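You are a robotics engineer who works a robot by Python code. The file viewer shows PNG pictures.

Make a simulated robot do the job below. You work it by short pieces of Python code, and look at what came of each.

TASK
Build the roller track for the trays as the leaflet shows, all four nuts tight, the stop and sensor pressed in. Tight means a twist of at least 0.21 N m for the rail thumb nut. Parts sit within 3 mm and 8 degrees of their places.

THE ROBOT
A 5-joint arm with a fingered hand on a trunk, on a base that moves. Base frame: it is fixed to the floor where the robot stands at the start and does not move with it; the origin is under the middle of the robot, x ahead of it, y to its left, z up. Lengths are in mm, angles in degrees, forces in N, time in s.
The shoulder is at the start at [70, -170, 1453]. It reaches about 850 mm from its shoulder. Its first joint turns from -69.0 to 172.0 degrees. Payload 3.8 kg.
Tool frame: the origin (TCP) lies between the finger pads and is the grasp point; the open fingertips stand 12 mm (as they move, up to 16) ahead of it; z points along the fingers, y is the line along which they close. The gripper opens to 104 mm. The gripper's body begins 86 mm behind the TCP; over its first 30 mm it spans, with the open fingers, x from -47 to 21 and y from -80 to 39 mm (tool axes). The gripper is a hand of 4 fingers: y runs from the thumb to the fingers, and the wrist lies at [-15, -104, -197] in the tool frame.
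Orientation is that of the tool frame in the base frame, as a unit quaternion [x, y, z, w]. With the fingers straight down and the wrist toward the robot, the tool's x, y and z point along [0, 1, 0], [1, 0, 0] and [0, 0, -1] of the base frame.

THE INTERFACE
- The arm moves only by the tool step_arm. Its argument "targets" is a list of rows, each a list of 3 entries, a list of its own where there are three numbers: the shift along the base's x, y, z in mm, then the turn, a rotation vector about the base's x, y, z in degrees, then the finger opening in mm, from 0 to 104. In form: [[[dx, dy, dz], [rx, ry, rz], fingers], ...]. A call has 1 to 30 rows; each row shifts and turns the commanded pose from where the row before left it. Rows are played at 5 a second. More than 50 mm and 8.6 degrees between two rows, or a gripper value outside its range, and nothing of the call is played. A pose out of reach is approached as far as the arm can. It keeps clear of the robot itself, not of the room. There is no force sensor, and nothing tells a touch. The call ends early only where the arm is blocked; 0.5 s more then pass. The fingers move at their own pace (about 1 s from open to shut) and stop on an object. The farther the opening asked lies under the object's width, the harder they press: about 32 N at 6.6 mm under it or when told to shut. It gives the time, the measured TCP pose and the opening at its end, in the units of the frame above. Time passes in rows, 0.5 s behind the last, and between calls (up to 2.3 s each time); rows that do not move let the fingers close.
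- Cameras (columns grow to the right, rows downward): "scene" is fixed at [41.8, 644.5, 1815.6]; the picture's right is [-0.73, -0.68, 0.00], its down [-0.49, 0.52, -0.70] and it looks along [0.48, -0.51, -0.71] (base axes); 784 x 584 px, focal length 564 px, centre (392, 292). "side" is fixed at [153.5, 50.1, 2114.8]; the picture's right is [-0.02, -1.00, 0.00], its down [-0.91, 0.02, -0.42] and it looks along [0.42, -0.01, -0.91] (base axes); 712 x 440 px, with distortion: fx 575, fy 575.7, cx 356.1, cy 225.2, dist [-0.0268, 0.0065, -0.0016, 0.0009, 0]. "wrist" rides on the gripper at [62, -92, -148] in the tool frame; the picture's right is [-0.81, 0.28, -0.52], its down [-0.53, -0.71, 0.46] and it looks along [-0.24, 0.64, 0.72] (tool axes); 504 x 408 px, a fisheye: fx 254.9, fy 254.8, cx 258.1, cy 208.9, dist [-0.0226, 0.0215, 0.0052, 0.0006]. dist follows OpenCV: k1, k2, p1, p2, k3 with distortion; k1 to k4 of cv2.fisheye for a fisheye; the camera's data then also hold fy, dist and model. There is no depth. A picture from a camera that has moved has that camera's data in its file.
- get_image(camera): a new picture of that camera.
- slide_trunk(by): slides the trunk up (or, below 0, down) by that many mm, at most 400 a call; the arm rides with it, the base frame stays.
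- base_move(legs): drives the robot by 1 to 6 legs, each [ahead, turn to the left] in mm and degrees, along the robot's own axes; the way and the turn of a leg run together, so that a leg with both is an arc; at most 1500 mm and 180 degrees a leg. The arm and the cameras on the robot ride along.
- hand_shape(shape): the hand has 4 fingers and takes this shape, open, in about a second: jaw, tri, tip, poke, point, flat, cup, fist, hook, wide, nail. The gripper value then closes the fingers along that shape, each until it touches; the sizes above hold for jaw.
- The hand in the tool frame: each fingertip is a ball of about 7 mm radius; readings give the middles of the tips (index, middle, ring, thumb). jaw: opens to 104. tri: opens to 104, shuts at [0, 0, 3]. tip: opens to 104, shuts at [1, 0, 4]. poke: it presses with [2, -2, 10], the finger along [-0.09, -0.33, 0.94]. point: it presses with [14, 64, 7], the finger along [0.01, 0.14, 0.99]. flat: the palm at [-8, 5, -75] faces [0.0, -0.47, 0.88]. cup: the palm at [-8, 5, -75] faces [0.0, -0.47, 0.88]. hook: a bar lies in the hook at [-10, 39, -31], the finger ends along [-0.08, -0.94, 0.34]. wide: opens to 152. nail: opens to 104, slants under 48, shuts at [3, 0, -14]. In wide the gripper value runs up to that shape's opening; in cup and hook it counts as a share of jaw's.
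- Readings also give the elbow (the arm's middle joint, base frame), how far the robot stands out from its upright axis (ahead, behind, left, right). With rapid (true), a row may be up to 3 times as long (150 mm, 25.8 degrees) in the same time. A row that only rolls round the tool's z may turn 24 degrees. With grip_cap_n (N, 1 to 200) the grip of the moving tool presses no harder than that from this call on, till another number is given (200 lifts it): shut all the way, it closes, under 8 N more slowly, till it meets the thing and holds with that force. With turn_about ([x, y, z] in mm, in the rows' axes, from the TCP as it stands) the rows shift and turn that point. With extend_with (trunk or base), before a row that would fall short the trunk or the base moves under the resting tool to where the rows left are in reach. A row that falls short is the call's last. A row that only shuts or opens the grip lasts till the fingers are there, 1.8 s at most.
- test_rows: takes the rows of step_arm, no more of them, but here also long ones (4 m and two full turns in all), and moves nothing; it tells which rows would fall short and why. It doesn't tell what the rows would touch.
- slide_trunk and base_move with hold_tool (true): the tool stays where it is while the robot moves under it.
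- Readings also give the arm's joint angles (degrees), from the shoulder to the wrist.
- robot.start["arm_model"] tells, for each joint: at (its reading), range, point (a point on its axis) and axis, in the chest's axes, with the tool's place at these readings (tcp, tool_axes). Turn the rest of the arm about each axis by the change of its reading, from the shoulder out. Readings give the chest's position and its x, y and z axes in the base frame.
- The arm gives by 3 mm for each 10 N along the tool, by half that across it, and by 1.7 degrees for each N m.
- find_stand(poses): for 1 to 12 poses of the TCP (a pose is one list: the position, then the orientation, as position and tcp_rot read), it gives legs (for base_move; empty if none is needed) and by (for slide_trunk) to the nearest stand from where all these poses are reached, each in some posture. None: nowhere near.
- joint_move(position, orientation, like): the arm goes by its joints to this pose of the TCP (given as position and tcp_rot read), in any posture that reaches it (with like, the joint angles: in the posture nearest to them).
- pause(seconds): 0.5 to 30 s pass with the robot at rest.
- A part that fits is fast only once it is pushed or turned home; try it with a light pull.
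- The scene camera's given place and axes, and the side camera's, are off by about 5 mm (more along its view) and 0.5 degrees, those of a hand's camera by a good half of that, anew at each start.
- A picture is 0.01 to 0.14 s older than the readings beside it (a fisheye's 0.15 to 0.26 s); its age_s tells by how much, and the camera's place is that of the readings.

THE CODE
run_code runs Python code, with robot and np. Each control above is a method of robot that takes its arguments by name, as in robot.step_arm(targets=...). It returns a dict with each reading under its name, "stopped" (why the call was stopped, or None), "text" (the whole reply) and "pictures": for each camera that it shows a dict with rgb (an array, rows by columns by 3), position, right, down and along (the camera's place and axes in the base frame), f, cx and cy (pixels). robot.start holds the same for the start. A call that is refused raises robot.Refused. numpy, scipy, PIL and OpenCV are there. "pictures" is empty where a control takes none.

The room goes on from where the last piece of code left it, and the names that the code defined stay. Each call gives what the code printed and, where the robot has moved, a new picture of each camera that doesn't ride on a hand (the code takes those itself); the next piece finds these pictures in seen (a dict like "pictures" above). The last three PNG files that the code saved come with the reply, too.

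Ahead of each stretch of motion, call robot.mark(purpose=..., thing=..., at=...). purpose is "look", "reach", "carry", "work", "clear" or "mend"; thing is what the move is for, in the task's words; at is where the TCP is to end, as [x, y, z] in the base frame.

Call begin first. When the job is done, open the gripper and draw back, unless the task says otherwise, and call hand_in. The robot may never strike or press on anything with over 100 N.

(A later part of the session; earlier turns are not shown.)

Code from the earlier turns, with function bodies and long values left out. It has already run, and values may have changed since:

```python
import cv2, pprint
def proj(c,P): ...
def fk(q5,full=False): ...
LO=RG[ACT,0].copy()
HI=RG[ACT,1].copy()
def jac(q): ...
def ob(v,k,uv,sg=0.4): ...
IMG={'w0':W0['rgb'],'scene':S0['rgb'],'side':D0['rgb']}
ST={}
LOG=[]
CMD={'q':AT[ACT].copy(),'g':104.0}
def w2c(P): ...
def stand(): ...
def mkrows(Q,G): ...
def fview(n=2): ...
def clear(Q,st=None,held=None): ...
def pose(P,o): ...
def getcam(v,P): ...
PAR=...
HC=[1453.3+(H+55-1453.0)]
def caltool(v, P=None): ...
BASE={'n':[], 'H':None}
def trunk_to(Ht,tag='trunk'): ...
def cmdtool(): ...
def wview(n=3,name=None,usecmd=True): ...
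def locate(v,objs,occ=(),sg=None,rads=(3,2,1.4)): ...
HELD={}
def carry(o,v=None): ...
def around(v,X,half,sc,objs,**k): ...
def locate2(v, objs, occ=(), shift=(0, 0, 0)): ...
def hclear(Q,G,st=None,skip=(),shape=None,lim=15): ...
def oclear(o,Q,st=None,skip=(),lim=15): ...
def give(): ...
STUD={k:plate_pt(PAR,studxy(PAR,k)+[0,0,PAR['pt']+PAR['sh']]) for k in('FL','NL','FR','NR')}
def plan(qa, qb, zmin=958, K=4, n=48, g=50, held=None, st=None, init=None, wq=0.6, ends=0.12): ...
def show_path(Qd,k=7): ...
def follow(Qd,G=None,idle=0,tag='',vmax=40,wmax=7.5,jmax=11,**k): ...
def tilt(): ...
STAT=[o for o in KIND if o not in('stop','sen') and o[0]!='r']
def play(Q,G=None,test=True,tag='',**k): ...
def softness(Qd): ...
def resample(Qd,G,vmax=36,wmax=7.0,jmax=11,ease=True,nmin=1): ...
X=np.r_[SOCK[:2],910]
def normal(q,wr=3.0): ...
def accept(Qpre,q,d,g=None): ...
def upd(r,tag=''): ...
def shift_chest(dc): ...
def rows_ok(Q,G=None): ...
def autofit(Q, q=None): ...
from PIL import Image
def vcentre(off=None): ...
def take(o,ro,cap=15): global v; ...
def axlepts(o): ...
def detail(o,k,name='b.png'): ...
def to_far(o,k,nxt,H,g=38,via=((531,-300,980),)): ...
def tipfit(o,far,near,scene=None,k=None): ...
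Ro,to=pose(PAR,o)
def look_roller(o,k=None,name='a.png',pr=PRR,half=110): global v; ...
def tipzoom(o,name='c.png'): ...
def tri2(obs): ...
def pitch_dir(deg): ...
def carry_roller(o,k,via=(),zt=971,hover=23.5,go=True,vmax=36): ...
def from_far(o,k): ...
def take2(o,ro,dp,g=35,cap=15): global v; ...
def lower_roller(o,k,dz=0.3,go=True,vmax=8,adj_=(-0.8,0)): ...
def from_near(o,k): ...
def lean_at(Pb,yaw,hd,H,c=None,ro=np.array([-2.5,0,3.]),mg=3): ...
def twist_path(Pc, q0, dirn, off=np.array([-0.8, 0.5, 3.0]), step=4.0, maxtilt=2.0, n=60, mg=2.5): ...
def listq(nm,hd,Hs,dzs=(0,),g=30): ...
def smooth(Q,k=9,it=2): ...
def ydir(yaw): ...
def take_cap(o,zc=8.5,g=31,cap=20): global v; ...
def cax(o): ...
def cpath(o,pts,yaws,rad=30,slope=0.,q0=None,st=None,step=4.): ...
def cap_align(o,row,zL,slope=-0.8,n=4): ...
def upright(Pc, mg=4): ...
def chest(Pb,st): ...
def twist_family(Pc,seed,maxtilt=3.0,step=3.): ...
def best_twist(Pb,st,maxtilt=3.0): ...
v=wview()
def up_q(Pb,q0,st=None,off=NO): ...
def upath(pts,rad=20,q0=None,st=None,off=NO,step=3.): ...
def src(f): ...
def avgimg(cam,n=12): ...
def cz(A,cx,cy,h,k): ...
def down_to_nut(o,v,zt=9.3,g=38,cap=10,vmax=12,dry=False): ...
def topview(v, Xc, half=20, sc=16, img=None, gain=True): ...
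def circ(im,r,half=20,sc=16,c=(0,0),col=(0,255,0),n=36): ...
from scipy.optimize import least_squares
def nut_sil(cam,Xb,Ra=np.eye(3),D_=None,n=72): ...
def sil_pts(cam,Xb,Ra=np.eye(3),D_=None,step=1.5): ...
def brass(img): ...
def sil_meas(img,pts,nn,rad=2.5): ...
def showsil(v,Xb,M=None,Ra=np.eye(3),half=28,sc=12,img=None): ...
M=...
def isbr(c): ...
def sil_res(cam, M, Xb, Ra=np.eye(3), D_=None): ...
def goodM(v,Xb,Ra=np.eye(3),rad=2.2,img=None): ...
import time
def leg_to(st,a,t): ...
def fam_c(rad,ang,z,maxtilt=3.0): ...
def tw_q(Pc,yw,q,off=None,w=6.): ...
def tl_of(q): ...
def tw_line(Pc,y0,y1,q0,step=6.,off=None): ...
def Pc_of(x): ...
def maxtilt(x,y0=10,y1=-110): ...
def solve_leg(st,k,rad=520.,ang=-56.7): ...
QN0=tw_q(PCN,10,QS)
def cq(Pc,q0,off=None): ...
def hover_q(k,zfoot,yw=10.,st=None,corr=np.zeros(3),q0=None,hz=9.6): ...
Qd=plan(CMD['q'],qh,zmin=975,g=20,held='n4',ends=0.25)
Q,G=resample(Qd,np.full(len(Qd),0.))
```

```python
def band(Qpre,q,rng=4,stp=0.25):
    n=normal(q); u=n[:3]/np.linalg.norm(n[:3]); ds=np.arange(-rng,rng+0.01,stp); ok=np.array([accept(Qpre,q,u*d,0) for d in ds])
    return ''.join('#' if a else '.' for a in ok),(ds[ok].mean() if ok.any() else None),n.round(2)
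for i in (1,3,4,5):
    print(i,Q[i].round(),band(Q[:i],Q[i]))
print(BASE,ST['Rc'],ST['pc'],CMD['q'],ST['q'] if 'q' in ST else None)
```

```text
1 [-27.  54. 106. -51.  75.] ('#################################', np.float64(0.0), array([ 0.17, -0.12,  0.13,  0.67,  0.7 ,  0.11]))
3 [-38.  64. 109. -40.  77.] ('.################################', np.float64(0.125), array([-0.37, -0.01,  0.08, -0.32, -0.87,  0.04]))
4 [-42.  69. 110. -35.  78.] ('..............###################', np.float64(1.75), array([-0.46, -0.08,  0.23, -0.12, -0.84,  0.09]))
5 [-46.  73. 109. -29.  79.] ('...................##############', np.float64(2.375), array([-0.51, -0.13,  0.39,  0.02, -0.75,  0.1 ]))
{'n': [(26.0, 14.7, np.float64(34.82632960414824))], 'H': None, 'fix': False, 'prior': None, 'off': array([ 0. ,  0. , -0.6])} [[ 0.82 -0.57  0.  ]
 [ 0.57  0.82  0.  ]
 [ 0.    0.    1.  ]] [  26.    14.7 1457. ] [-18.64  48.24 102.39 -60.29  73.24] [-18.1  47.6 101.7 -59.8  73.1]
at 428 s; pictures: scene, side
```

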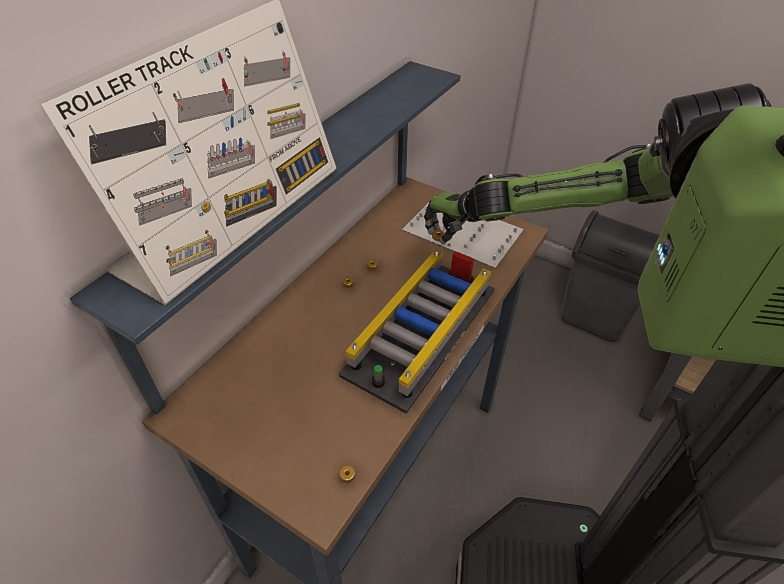

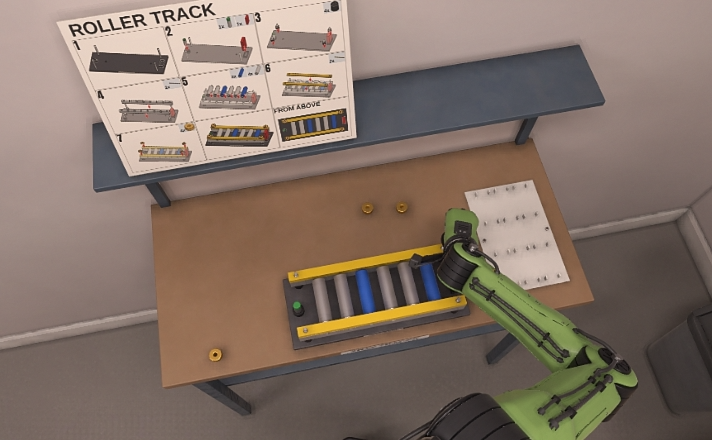

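```python
def rows_d(Q,Dl,g=0):
    rows=mkrows(Q,np.full(len(Q),g)); prev=np.zeros(3)
    for r_,d in zip(rows,Dl): r_[0]=(np.array(r_[0])+ST['Rc']@(d-prev)).tolist(); prev=d
    return rows
def okd(Q,Dl): return robot.test_rows(targets=rows_d(Q,Dl))['text'].startswith('every')
def walk(Q,rng=12):
    Dl=[]; out=[]
    for i,q in enumerate(Q):
        n=normal(q); u=n[:3]/np.linalg.norm(n[:3]); f=lambda d: okd(Q[:i+1],Dl+[u*d])
        c=None; c0=float(Dl[-1]@u) if Dl else 0.
        for d in c0+np.array([0,1.5,-1.5,3,-3,4.5,-4.5,6,-6,8,-8]):
            if f(d): c=d; break
        if c is None: print('none at',i,q.round()); break
        e=[]
        for sg in (-1,1):
            a,b=c,c+sg*rng
            if f(b): e.append(np.nan); continue
            for _ in range(6):
                m=(a+b)/2
                if f(m): a=m
                else: b=m
            e.append((a+b)/2)
        c=np.mean(e) if np.isfinite(e).all() else c; Dl.append(u*c); out.append((q,n,e[0],e[1]))
        print(i,q.round(),np.round(e,1),'c*|np| %.2f'%(np.mean(e)*np.linalg.norm(n[:3])),n.round(2))
    return out
PcS=chest(np.r_[STUD['NR'][:2],954.4],stand()); Qs_=tw_line(PcS,10,-110,QN0,step=10)
t0=time.time(); WK_=walk(np.vstack([Q,Qs_])); print(time.time()-t0)
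```

```text
0 [-22.  50. 104. -57.  74.] [nan nan] c*|np| nan [ 0.08 -0.16  0.18  0.78  0.54  0.17]
1 [-27.  54. 106. -51.  75.] [nan nan] c*|np| nan [ 0.17 -0.12  0.13  0.67  0.7   0.11]
2 [-33.  59. 108. -46.  76.] [ nan 10.6] c*|np| nan [ 0.27 -0.06  0.05  0.51  0.81  0.03]
3 [-38.  64. 109. -40.  77.] [-3.8 11.2] c*|np| 1.39 [-0.37 -0.01  0.08 -0.32 -0.87  0.04]
4 [-42.  69. 110. -35.  78.] [-0.5  8.7] c*|np| 2.11 [-0.46 -0.08  0.23 -0.12 -0.84  0.09]
5 [-46.  73. 109. -29.  79.] [0.7 7.7] c*|np| 2.74 [-0.51 -0.13  0.39  0.02 -0.75  0.1 ]
6 [-49.  76. 108. -23.  77.] [1.2 7.2] c*|np| 3.23 [-0.53 -0.15  0.52  0.08 -0.64  0.07]
7 [-52.  78. 106. -16.  75.] [1.9 7.3] c*|np| 3.82 [-0.52 -0.15  0.63  0.06 -0.55 -0.  ]
8 [-55.  78. 104. -10.  72.] [2.2 7.9] c*|np| 4.36 [-0.5  -0.13  0.69 -0.01 -0.5  -0.07]
9 [-56.  78. 103.  -7.  70.] [2.1 7.6] c*|np| 4.23 [-0.48 -0.11  0.72 -0.04 -0.48 -0.1 ]
10 [-54.  74. 103.  -6.  66.] [ 1.8 11. ] c*|np| 5.21 [-0.48 -0.1   0.66 -0.08 -0.55 -0.14]
11 [-54.  73. 106. -16.  73.] [0.6 7.4] c*|np| 3.04 [-0.48 -0.13  0.58 -0.02 -0.65 -0.05]
12 [-52.  70. 109. -25.  78.] [0.5 8. ] c*|np| 2.77 [-0.46 -0.12  0.45 -0.03 -0.76  0.02]
13 [-50.  66. 112. -34.  82.] [-1.   8.6] c*|np| 1.93 [-0.41 -0.09  0.28 -0.14 -0.85  0.05]
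14 [-47.  61. 114. -44.  84.] [-5.3 11.4] c*|np| 1.09 [-0.34 -0.01  0.1  -0.33 -0.87  0.05]
15 [-43.  56. 115. -53.  87.] [nan nan] c*|np| nan [ 0.25 -0.08  0.05  0.55  0.79 -0.02]
16 [-39.  52. 116. -63.  89.] [nan nan] c*|np| nan [ 0.15 -0.16  0.15  0.73  0.64  0.02]
17 [-35.  47. 116. -72.  91.] [-12.1   nan] c*|np| nan [ 0.07 -0.21  0.2   0.84  0.45  0.04]
18 [-30.  44. 116. -80.  95.] [-9.5  9.7] c*|np| 0.03 [ 0.   -0.25  0.22  0.9   0.28  0.04]
19 [-26.  41. 115. -88.  99.] [-8.3  9.2] c*|np| 0.16 [-0.05 -0.27  0.22  0.93  0.14  0.03]
20 [-22.  38. 113. -95. 104.] [-7.1  9.4] c*|np| 0.40 [-0.09 -0.28  0.21  0.93  0.01  0.01]
21 [ -18.   36.  111. -102.  109.] [-6.9  9.6] c*|np| 0.51 [-0.12 -0.28  0.2   0.93 -0.1  -0.03]
22 [ -14.   34.  108. -108.  114.] [-7.1  9.5] c*|np| 0.43 [-0.15 -0.28  0.18  0.91 -0.19 -0.07]
98.02829885482788
at 428 s; pictures: scene, side
```

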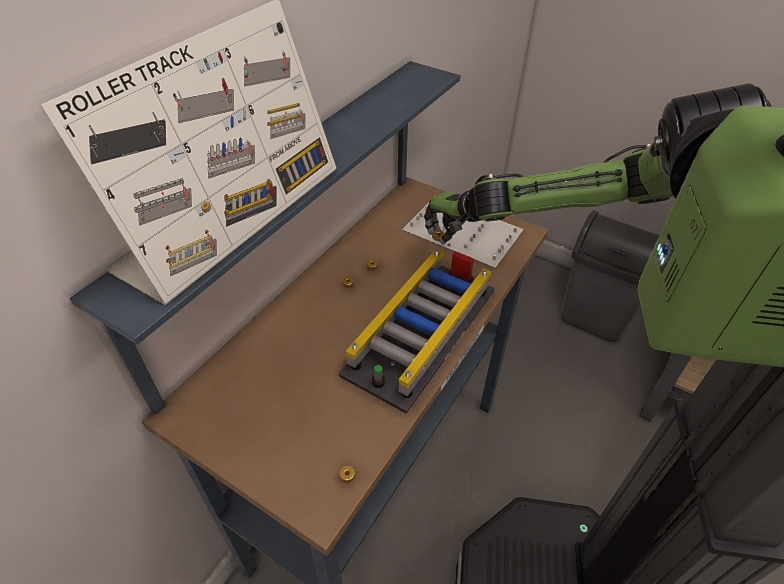

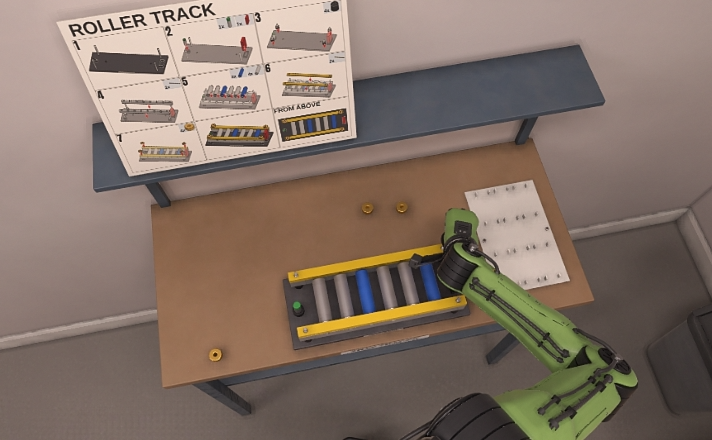

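```python
rows=[(q,n,(a+b)/2*np.linalg.norm(n[:3]),(b-a)/2*np.linalg.norm(n[:3])) for q,n,a,b in WK_ if np.isfinite(a+b)]
print([round(r[3],2) for r in rows])
A_=np.array([np.r_[n[:3],3*n[3:]@fk(q)[1]] for q,n,c,w in rows]); b_=np.array([r[2] for r in rows]); keep=np.array([r[3]<3.3 for r in rows])
for nm,pr in (('pos',[10,10,10,1e-3,1e-3,1e-3]),('both',[3,3,3,.5,.5,.5]),('rot',[.7,.7,.7,2,2,2])):
    Wp=np.diag(1/np.array(pr)); x=np.linalg.lstsq(np.vstack([A_[keep]/0.15,Wp]),np.r_[b_[keep]/0.15,np.zeros(6)],rcond=None)[0]; print(nm,x.round(2),(A_@x-b_).round(2))
pq,Rq=fk(ST['q']); print('fk(read q)-w2c(read p)',pq-w2c(ST['p']),'cmd',CMD['p']-w2c(ST['p']))
p,R,Jp,Jr=jac(CMD['q']); dq=ST['q']-CMD['q']; print(Jp@dq,Jr@dq)
print({k:(x if np.size(x)<20 else None) for k,x in ST.items() if k not in('text',)})
```

```text
[np.float64(2.85), np.float64(2.38), np.float64(2.27), np.float64(2.28), np.float64(2.26), np.float64(2.42), np.float64(2.36), np.float64(3.77), np.float64(2.57), np.float64(2.44), np.float64(2.42), np.float64(2.99), np.float64(3.17), np.float64(3.05), np.float64(2.97), np.float64(2.99), np.float64(3.01)]
pos [-2.53  3.05  4.59  0.   -0.    0.  ] [-0.11 -0.12 -0.06  0.04 -0.07 -0.31 -0.07 -1.28  0.44  0.06  0.13  0.2   0.19  0.12 -0.08 -0.16 -0.07]
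both [-3.97  4.55  4.13  0.14 -0.16  0.05] [-0.03 -0.11 -0.09  0.01 -0.07 -0.26 -0.   -1.15  0.42 -0.04  0.04  0.17  0.07  0.06 -0.08 -0.08  0.1 ]
rot [-1.8  -0.3   3.7  -0.26 -0.99 -0.39] [ 0.09 -0.11 -0.19 -0.13 -0.19 -0.34 -0.06 -1.1   0.49  0.04  0.12  0.23  0.04  0.04 -0.07 -0.04  0.18]
fk(read q)-w2c(read p) [ 1.95 -0.43 -2.21] cmd [-0.93 -0.67  0.82]
[ 2.17  0.82 -2.79] [ 0.49 -0.33 -0.25]
{'position': [636.0, -160.2, 985.9], 'tcp_rot': [0.781, 0.619, 0.046, 0.071], 'grip_width': 19.8, 'fingertips': [[8.9, 15.6, 3.6], [-8.2, 16.0, 4.3], [-24.8, -3.7, -65.9], [0.7, -18.6, 2.7]], 'joint angles': [-18.1, 47.6, 0.0, 101.7, 0.0, -59.8, 73.1], 'chest position': [26.0, 14.7, 1461.0], 'chest axes': [[0.8209, 0.5711, -0.0012], [-0.5711, 0.8209, 0.0006], [0.0013, 0.0002, 1.0]], 'robot x, y, heading': [26.0, 11.7, 34.8], 'clock': 427.8, 'shape': 'tri', 'elbow': [288.6, -319.3, 1234.0], 'stands out': [444.0, 272.0, 309.0, 542.0], 'Rc': array([[ 0.82, -0.57,  0.  ],
       [ 0.57,  0.82,  0.  ],
       [ 0.  ,  0.  ,  1.  ]]), 'pc': array([  26. ,   14.7, 1457. ]), 'q': array([-18.1,  47.6, 101.7, -59.8,  73.1]), 'p': array([ 636. , -160.2,  985.9]), 'R': array([[ 0.23,  0.96,  0.16],
       [ 0.97, -0.22, -0.05],
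       [-0.02,  0.17, -0.99]]), 'trunk travel left (down, up)': [-913.0, 27.0]}
at 428 s; pictures: none, as the robot has not moved
```

```python
print(type(LOG[-1]))
for l in LOG[-40:]:
    d=l[1] if isinstance(l,tuple) else l
    try: print(l[0] if isinstance(l,tuple) else d.get('tag'),d['clock'],d['chest position'],d.get('robot x, y, heading'),d.get('trunk travel left (down, up)'),d['pc'])
    except Exception as e: print(e,str(l)[:300]); break
f=upd; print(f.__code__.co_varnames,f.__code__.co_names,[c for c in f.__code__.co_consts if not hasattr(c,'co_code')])
```

```text
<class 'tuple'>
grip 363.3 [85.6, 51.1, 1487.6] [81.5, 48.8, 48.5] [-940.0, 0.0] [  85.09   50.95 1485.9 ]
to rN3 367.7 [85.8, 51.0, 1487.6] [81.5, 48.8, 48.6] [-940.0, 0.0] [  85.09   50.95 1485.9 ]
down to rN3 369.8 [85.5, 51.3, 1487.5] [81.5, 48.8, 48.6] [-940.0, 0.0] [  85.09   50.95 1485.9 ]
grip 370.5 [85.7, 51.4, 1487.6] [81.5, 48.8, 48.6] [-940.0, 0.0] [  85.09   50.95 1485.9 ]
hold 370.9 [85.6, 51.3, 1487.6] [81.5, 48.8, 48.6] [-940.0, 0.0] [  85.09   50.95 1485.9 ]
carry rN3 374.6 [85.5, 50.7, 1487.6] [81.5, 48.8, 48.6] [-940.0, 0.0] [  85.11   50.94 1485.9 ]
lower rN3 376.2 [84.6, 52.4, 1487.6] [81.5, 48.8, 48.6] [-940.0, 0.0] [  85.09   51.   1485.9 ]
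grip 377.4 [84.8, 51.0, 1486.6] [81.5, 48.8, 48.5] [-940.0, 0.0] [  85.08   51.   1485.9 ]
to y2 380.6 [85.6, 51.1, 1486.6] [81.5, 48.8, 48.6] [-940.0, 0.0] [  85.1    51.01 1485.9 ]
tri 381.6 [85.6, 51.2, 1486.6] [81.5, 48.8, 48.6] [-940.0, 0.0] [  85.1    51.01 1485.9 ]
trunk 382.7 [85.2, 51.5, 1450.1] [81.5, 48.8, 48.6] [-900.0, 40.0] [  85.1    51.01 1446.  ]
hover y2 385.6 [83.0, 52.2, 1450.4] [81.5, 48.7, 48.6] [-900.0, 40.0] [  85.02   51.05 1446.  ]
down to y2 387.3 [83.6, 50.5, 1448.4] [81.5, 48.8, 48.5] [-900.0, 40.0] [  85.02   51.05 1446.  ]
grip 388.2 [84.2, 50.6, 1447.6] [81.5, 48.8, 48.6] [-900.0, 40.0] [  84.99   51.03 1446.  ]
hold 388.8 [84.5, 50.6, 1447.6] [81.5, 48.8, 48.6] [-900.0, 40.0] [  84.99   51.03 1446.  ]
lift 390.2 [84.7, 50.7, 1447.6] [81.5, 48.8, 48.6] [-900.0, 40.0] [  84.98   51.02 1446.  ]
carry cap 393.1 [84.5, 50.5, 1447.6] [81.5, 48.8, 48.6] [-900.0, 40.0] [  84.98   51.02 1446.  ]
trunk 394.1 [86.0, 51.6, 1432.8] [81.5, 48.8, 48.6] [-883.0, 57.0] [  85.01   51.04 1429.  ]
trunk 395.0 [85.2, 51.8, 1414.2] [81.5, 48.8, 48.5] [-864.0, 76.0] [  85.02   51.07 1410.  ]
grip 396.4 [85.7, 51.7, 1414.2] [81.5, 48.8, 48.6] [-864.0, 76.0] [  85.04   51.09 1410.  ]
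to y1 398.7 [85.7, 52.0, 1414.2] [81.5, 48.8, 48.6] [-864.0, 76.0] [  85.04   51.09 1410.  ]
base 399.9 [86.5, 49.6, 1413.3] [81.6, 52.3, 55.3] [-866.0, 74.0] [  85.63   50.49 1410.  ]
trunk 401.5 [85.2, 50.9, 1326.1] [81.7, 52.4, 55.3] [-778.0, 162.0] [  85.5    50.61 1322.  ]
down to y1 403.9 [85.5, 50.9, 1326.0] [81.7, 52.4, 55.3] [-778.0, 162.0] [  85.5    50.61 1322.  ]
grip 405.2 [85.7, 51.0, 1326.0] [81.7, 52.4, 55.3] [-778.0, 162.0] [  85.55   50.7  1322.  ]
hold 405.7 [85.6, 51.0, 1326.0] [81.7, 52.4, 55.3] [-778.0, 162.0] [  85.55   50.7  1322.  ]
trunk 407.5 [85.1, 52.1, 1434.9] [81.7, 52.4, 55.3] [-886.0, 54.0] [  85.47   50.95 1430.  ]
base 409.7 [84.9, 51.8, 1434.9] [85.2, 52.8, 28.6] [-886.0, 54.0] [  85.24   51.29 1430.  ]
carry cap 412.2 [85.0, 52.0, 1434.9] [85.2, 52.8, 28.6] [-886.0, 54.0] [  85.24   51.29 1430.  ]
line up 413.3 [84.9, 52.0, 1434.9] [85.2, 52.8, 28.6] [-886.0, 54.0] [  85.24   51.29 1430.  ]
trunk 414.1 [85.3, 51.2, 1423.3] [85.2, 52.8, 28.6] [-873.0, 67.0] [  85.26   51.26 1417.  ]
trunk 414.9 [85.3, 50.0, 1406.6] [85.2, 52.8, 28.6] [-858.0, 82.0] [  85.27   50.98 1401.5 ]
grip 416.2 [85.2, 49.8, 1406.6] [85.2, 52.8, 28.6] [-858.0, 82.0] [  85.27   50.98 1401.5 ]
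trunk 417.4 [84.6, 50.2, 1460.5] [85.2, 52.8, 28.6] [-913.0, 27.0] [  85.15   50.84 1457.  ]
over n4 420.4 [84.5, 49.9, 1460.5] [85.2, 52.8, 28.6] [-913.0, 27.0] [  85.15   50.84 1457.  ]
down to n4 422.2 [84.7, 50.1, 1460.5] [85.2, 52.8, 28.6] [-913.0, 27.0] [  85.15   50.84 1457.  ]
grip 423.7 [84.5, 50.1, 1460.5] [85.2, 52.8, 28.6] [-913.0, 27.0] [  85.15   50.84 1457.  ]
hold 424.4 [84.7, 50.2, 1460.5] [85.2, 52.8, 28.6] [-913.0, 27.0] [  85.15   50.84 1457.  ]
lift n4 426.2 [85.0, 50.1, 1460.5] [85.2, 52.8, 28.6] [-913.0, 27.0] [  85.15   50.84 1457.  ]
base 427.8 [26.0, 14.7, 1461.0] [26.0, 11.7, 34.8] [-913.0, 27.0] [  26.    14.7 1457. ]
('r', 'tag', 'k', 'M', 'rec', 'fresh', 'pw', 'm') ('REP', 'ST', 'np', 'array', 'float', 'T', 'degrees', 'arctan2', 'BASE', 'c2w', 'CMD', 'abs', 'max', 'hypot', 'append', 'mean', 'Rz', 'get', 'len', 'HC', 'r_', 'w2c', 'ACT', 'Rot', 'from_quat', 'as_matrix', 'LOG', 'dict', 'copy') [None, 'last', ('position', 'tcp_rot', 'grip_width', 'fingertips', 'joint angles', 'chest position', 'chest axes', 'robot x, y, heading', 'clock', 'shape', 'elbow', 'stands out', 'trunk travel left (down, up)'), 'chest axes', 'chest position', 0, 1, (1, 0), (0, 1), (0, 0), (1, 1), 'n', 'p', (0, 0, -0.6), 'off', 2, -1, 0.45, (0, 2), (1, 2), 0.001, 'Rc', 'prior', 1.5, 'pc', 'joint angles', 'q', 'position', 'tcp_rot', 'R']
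at 428 s; pictures: none, as the robot has not moved
```

```python
print(HC,stand(),cmdtool()[0]); shift_chest(np.array([-2.53,3.05,4.59])); print(HC,stand(),cmdtool()[0],BASE['off'])
qh=hover_q('NR',950.,corr=np.array([1,1,0.])); print(qh.round(1),tl_of(qh),chest(np.r_[STUD['NR'][:2],959.6],stand()))
Qd=plan(CMD['q'],qh,zmin=975,g=20,held='n4',ends=0.25); show_path(Qd,14)
print(hclear(Qd,20,skip=('n4',),lim=20),oclear('n4',Qd,lim=20),clear(Qd),softness(Qd).min())
Q,G=resample(Qd,np.full(len(Qd),0.)); PcS=chest(np.r_[STUD['NR'][:2],959.6],stand()); Qs_=tw_line(PcS,10,-110,QN0,step=7.5)
print(rows_ok(np.vstack([Q,Qs_]))); print(Qs_.round(1),[round(tl_of(q),1) for q in Qs_])
```

```text
[1457.6] [  28.25    9.69   24.28 1457.  ] [ 595.35 -274.93  986.72]
[1457.6] [  24.69   11.43   24.28 1461.59] [ 595.35 -274.93  986.72] [-3.82  1.06  3.99]
[-54.3  74.5 101.9  -5.8  66.4] 0.7375717717750804 [ 291.17 -434.98 -501.99]
[[593, -274, 991], [586, -273, 991], [576, -271, 991], [568, -270, 991], [559, -267, 991], [550, -265, 993], [545, -263, 994], [538, -259, 995], [532, -257, 995], [523, -255, 993], [512, -255, 987], [502, -256, 982], [486, -261, 973], [466, -267, 963]]
{'stop': 16.7, 'stNR': 12.3, 'y1': 19.0} {'stop': 17.5, 'stNR': 8.9, 'y1': 16.4} {} 0.7523128602495001
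every row is in reach
[[ -54.    74.   101.9   -5.8   65.8]
 [ -53.7   73.5  104.5  -12.9   71.5]
 [ -52.8   71.8  106.9  -20.1   75.8]
 [ -51.4   69.4  109.1  -27.1   79.2]
 [ -49.5   66.3  111.   -34.    82. ]
 [ -47.3   62.9  112.7  -40.9   84.2]
 [ -44.7   59.1  114.   -48.1   85.8]
 [ -41.7   55.4  115.1  -55.3   87.2]
 [ -38.5   51.8  115.7  -62.5   88.7]
 [ -35.3   48.6  115.9  -69.4   90.5]
 [ -32.    45.7  115.7  -76.    92.8]
 [ -28.9   43.2  115.1  -82.1   95.5]
 [ -25.8   41.   114.1  -87.9   98.6]
 [ -22.7   39.1  112.9  -93.3  102.1]
 [ -19.7   37.4  111.3  -98.4  105.9]
 [ -16.8   35.9  109.4 -103.2  109.9]
 [ -13.9   34.5  107.2 -107.7  114.2]] [np.float64(1.1), np.float64(0.2), np.float64(0.6), np.float64(0.5), np.float64(0.1), np.float64(0.4), np.float64(0.8), np.float64(1.0), np.float64(1.0), np.float64(0.8), np.float64(0.4), np.float64(0.1), np.float64(0.3), np.float64(0.5), np.float64(0.5), np.float64(0.4), np.float64(0.1)]
at 428 s; pictures: scene, side
```

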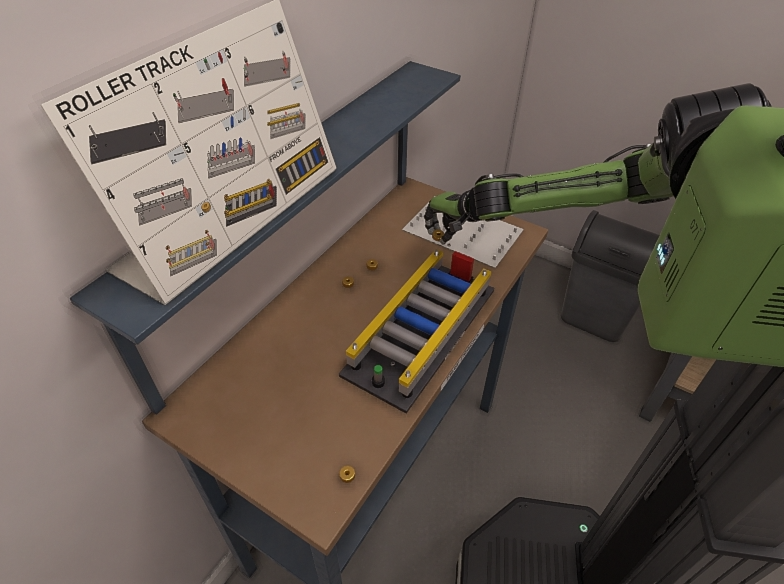

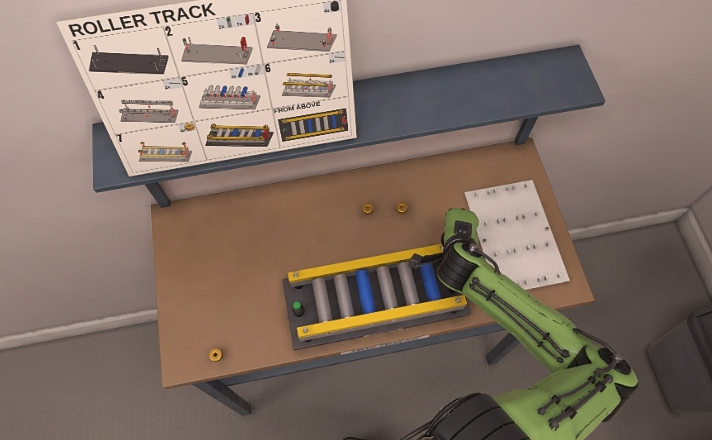

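```python
follow(Qd,idle=2,tag='over NR')
def nutfit(v,X0,Ra=np.eye(3),prior=(1.5,1.5,0.3),rads=(2.5,2.0,1.6),good=None):
    X_n=np.array(X0,float); cam=getcam(v,PAR)
    for rad in rads:
        M=(goodM if good is None else good)(v,X_n,Ra,rad)
        r_=least_squares(lambda x: np.r_[sil_res(cam,M,X0+x,Ra)/0.5,x/np.array(prior)],X_n-X0,loss='soft_l1',diff_step=None,jac='3-point'); X_n=X0+r_.x
    return X_n,M
v=wview(); fview(); carry('n4'); locate(v,STAT,occ=('n4',)); carry('n4',v); Ro,to=pose(PAR,'n4')
Xn,M=nutfit(v,to,Ro); print('foot - stud',(to-STUD['NR']).round(2),(Xn-STUD['NR']).round(2),len(M))
X=np.r_[STUD['NR'][:2],to[2]]; ob=['n4','stNR']
Image.fromarray(np.vstack([np.hstack([showsil(v,Xn,M,Ro,half=30,sc=8),around(v,X,40,6,ob)]),np.hstack([around('scene_now',X,24,10,ob),around('side_now',X,20,12,ob)])])).save('a.png')
Image.fromarray(np.clip(IMG[v],0,255).astype(np.uint8)).resize((1008,816),Image.LANCZOS).save('b.png')
```

```text
t 430.6 stand [  23.7   11.    24.3 1461.6] tcp [ 467.5 -266.5  963.2] yaw 33.5 grip 19.8 | r-c [1.3 0.6 0.1] dq [-0.3  0.7  0.8 -0.9  1.3] flex 0.1
w154 n {'plate': 5, 'stFL': 9, 'stNL': 7, 'n1': 37, 'n2': 33, 'sen': 21, 'sp1': 11, 'sp4': 10, 'g1': 9, 'g2': 35, 'rF1': 13, 'rN1': 17, 'rF2': 20, 'rN2': 34, 'rF3': 34, 'rN3': 33, 'y2': 58, 'y1': 97} 
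   seen tcp [ 467.68 -265.44  962.02] seen-cmd [ 1.43  1.71 -1.06] [ 0.28  0.24 -0.37] sd [0.16 0.2  0.22 0.04 0.03 0.02]
foot - stud [0.52 0.94 4.12] [1.65 0.76 3.99] 32
at 431 s; pictures: scene, side, a.png, b.png
```

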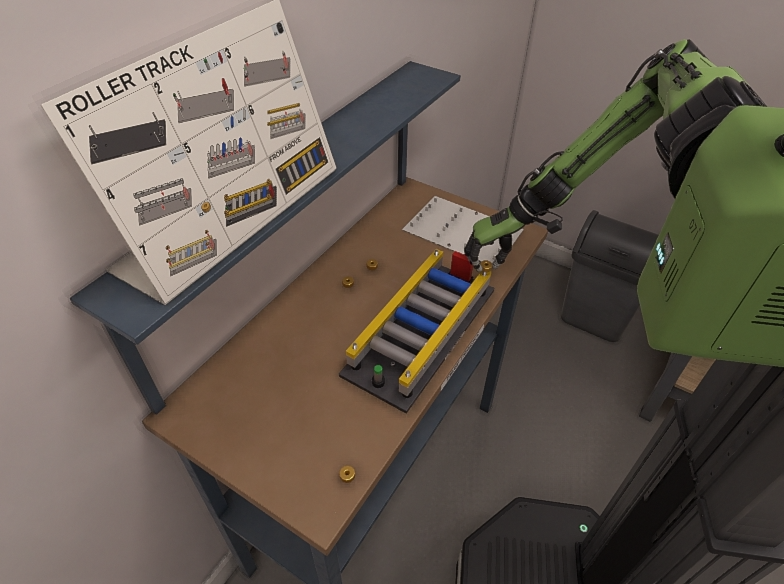

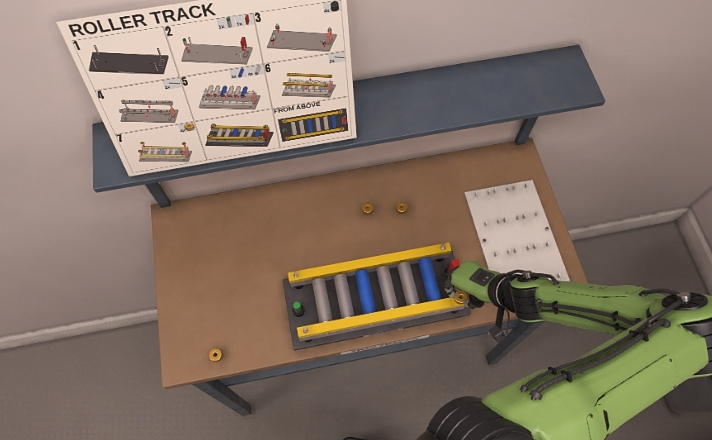

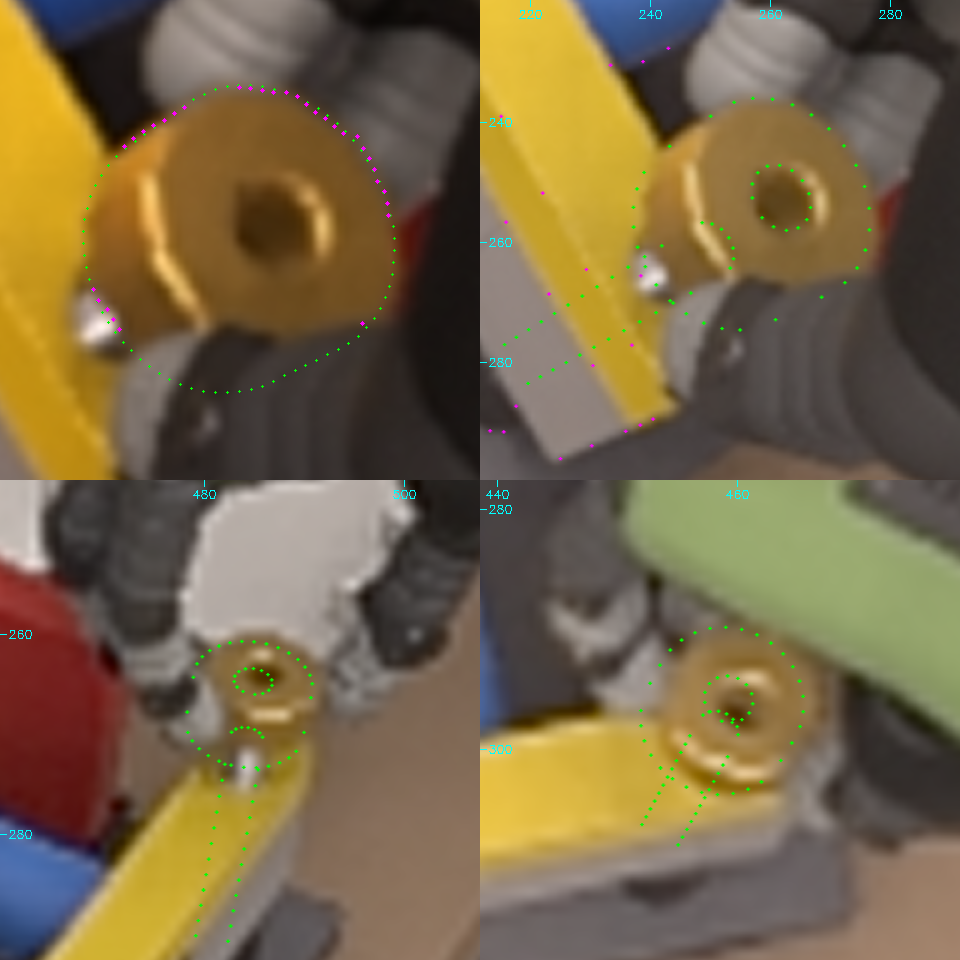

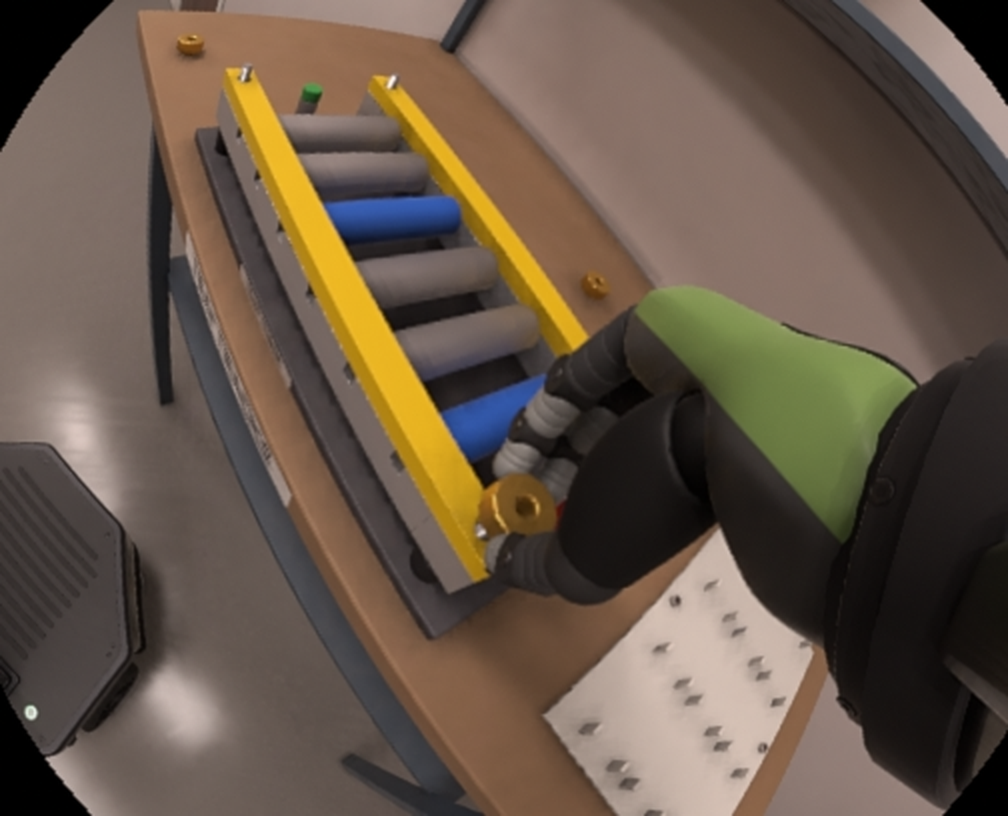

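```python
def raw(v,c,half=26,sc=14,img=None):
    im=np.asarray(IMG[v] if img is None else img,np.float32); Mx=np.array([[1/sc,0,c[0]-half],[0,1/sc,c[1]-half]]); o=cv2.warpAffine(im,Mx,(2*half*sc,2*half*sc),flags=cv2.INTER_CUBIC|cv2.WARP_INVERSE_MAP)
    return np.ascontiguousarray(np.clip(o*235/np.percentile(o,99.7),0,255).astype(np.uint8))
def drawc(o,v,P3,c,half=26,sc=14,col=(0,255,0)):
    for p_ in proj(getcam(v,PAR),P3): cv2.circle(o,tuple(((p_-c+half)*sc).round().astype(int).tolist()),1,col,-1)
    return o
def ring(Xb,r,z,Ra=np.eye(3),n=48):
    a=np.linspace(0,2*np.pi,n,endpoint=False); return np.c_[r*np.cos(a),r*np.sin(a),np.full(n,z)]@Ra.T+Xb
c=np.array([258,253]); ims=[]
for w in ('w153','w154'):
    p,R=caltool(w); Xb=p+R@HELD['n4'][1]; Ra=R@HELD['n4'][0]; o=raw(w,c)
    for r,z in ((13.0,13.6),(4.6,13.6),(13.0,0.4)): drawc(o,w,ring(Xb,r,z,Ra),c)
    ims.append(o)
drawc(ims[1],'w154',np.vstack([ring(STUD['NR'],3.8,z,n=24) for z in (0,-11.4)]),c,col=(255,0,0))
Image.fromarray(np.hstack(ims)).save('a.png'); print(ST['fingertips'])
```

```text
[[8.9, 15.6, 3.6], [-8.2, 16.0, 4.3], [-24.8, -3.7, -65.9], [-0.1, -18.7, 3.5]]
at 431 s; pictures: a.png
```

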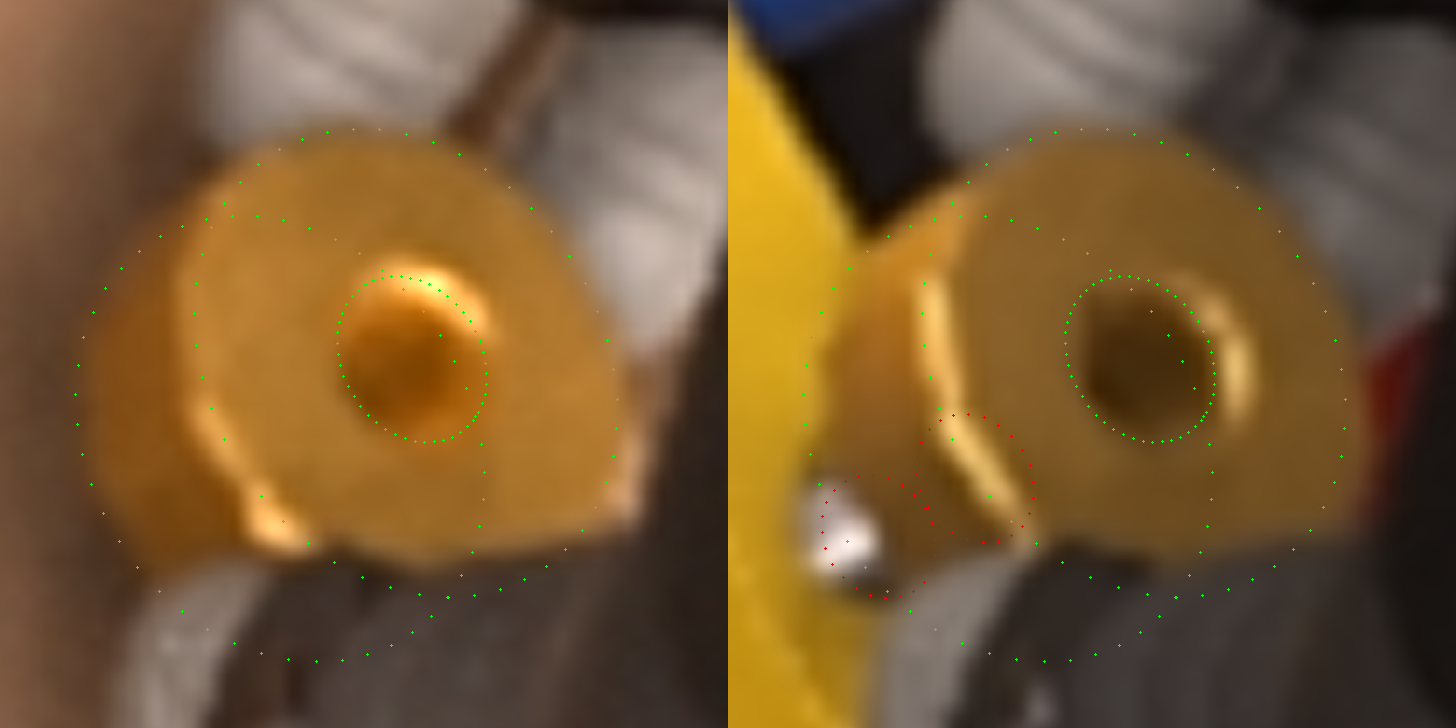

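```python
HELD['n4']=(HELD['n4'][0],np.array([-0.9,2.2,12.8])); NO=np.array([-0.9,2.2,3.3])
carry('n4',v); to=pose(PAR,'n4')[1]; err=to-STUD['NR']; print(err)
PCc=chest(vcentre(NO)-np.r_[err[:2],0]+[0,0,-1.0],stand()); q1=tw_q(PCc,8,CMD['q']); print(PCc,q1.round(1),tl_of(q1))
play(np.array([q1,q1]),tag='line up')
f=trunk_to; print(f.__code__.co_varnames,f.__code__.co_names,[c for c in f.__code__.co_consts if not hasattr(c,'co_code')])
def look_nut(o,k,name='a.png',held=True,prior=(1.5,1.5,0.5),X0=None,quiet=False):
    global v
    v=wview(); fview()
    if held: carry(o)
    locate2(v,STAT,occ=(o,))
    if held: carry(o,v)
    Ro,to=pose(PAR,o)
    if X0 is not None: to=np.array(X0,float); Ro=np.eye(3)
    Xn,M=nutfit(v,to,Ro,prior=prior); print('   foot - stud: carried',(to-STUD[k]).round(2),'fit',(Xn-STUD[k]).round(2),len(M),'give %.1f tilt %.2f'%(give(),tilt()))
    c=proj(getcam(v,PAR),Xn+[0,0,7])[0].round(); o1=raw(v,c,30,12)
    for r,z in ((13.0,13.6),(4.6,13.6),(13.0,0.4)): drawc(o1,v,ring(Xn,r,z,Ro),c,30,12)
    drawc(o1,v,np.vstack([ring(STUD[k],3.8,z,n=24) for z in (0,-11.4)]),c,30,12,col=(255,0,0))
    X=np.r_[STUD[k][:2],to[2]]
    o2=np.vstack([raw(w,proj(getcam(w,PAR),X+[0,0,4])[0].round(),15,12) for w in ('scene_now','side_now')])
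    Image.fromarray(np.hstack([o1,o2])).save(name); return Xn
Xn=look_nut('n4','NR')
```

```text
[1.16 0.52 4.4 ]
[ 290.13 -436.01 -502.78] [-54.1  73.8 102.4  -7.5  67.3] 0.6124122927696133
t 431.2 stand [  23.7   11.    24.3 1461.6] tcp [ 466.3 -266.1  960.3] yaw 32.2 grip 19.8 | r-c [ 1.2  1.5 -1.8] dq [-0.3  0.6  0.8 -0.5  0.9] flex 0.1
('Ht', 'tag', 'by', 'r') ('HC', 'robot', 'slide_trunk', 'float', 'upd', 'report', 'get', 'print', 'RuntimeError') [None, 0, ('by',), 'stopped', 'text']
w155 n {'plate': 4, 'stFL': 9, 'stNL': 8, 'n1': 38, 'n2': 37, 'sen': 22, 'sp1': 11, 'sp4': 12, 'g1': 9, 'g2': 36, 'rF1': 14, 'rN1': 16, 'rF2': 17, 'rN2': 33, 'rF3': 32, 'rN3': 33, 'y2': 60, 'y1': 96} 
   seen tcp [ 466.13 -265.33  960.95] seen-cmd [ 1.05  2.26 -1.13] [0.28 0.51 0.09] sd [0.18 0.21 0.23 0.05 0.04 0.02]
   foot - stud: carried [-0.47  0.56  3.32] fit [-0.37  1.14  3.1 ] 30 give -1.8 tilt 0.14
at 431 s; pictures: scene, side, a.png
```

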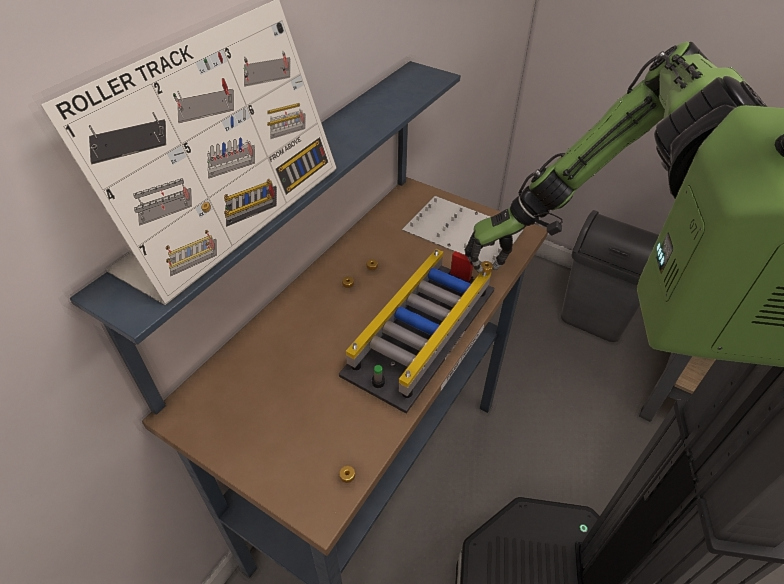

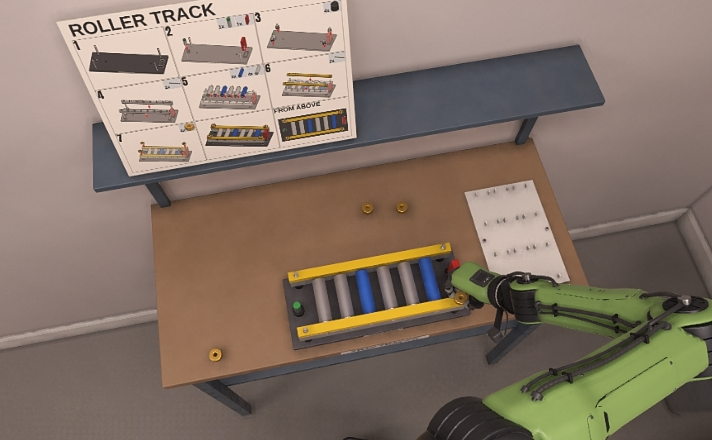

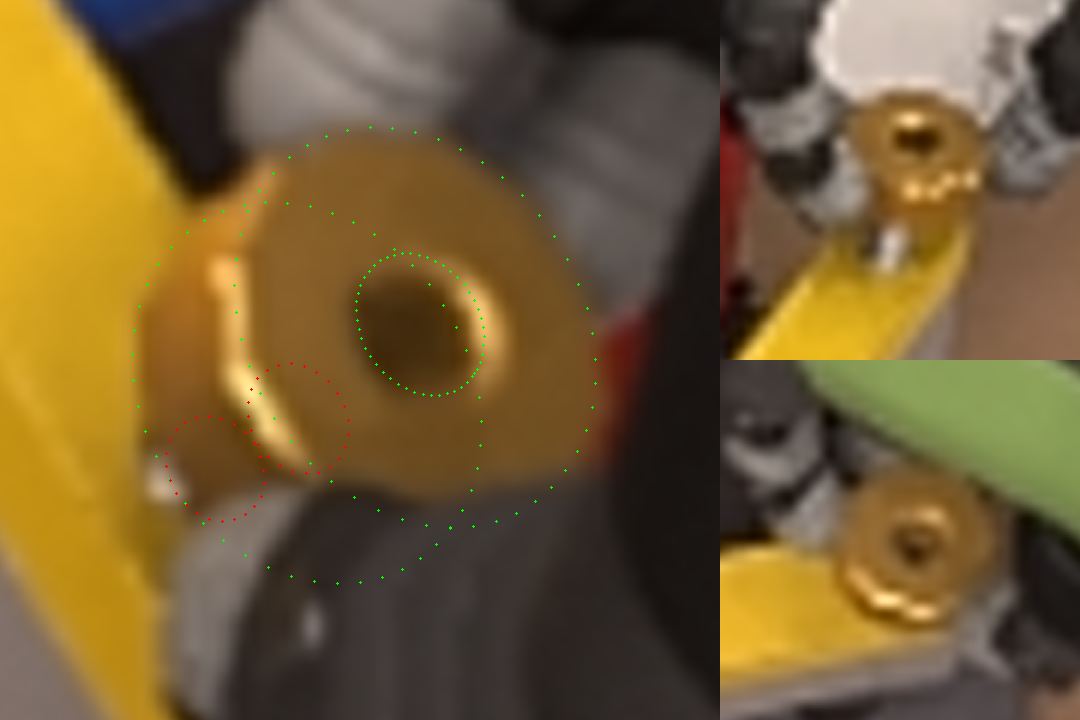

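```python
trunk_to(HC[0]-5.2)
Xn=look_nut('n4','NR',prior=(1.5,1.5,1.0)); print(ST['chest position'],ST['fingertips'])
```

```text
t 432.0 stand [  23.6   11.2   24.3 1456.4] tcp [ 467.4 -266.8  957.5] yaw 32.2 grip 20.7 | r-c [2.3 0.8 0.6] dq [-0.2  0.6  0.7 -0.4  0.9] flex -0.7
w156 n {'plate': 4, 'stFL': 8, 'stNL': 8, 'n1': 36, 'n2': 36, 'sen': 22, 'sp1': 10, 'sp4': 11, 'g1': 9, 'g2': 36, 'rF1': 12, 'rN1': 15, 'rF2': 20, 'rN2': 34, 'rF3': 32, 'rN3': 33, 'y2': 60, 'y1': 93} 
   seen tcp [ 466.26 -264.1   956.43] seen-cmd [ 1.18  3.49 -0.45] [0.37 0.31 0.08] sd [0.17 0.21 0.24 0.05 0.04 0.02]
   foot - stud: carried [-0.29  1.81 -1.19] fit [ 0.35  1.33 -0.71] 29 give 0.6 tilt -0.69
[24.6, 14.6, 1455.4] [[8.9, 15.6, 3.6], [-8.2, 16.0, 4.3], [-24.8, -3.7, -65.9], [1.2, -19.4, 2.9]]
at 432 s; pictures: scene, side, a.png
```

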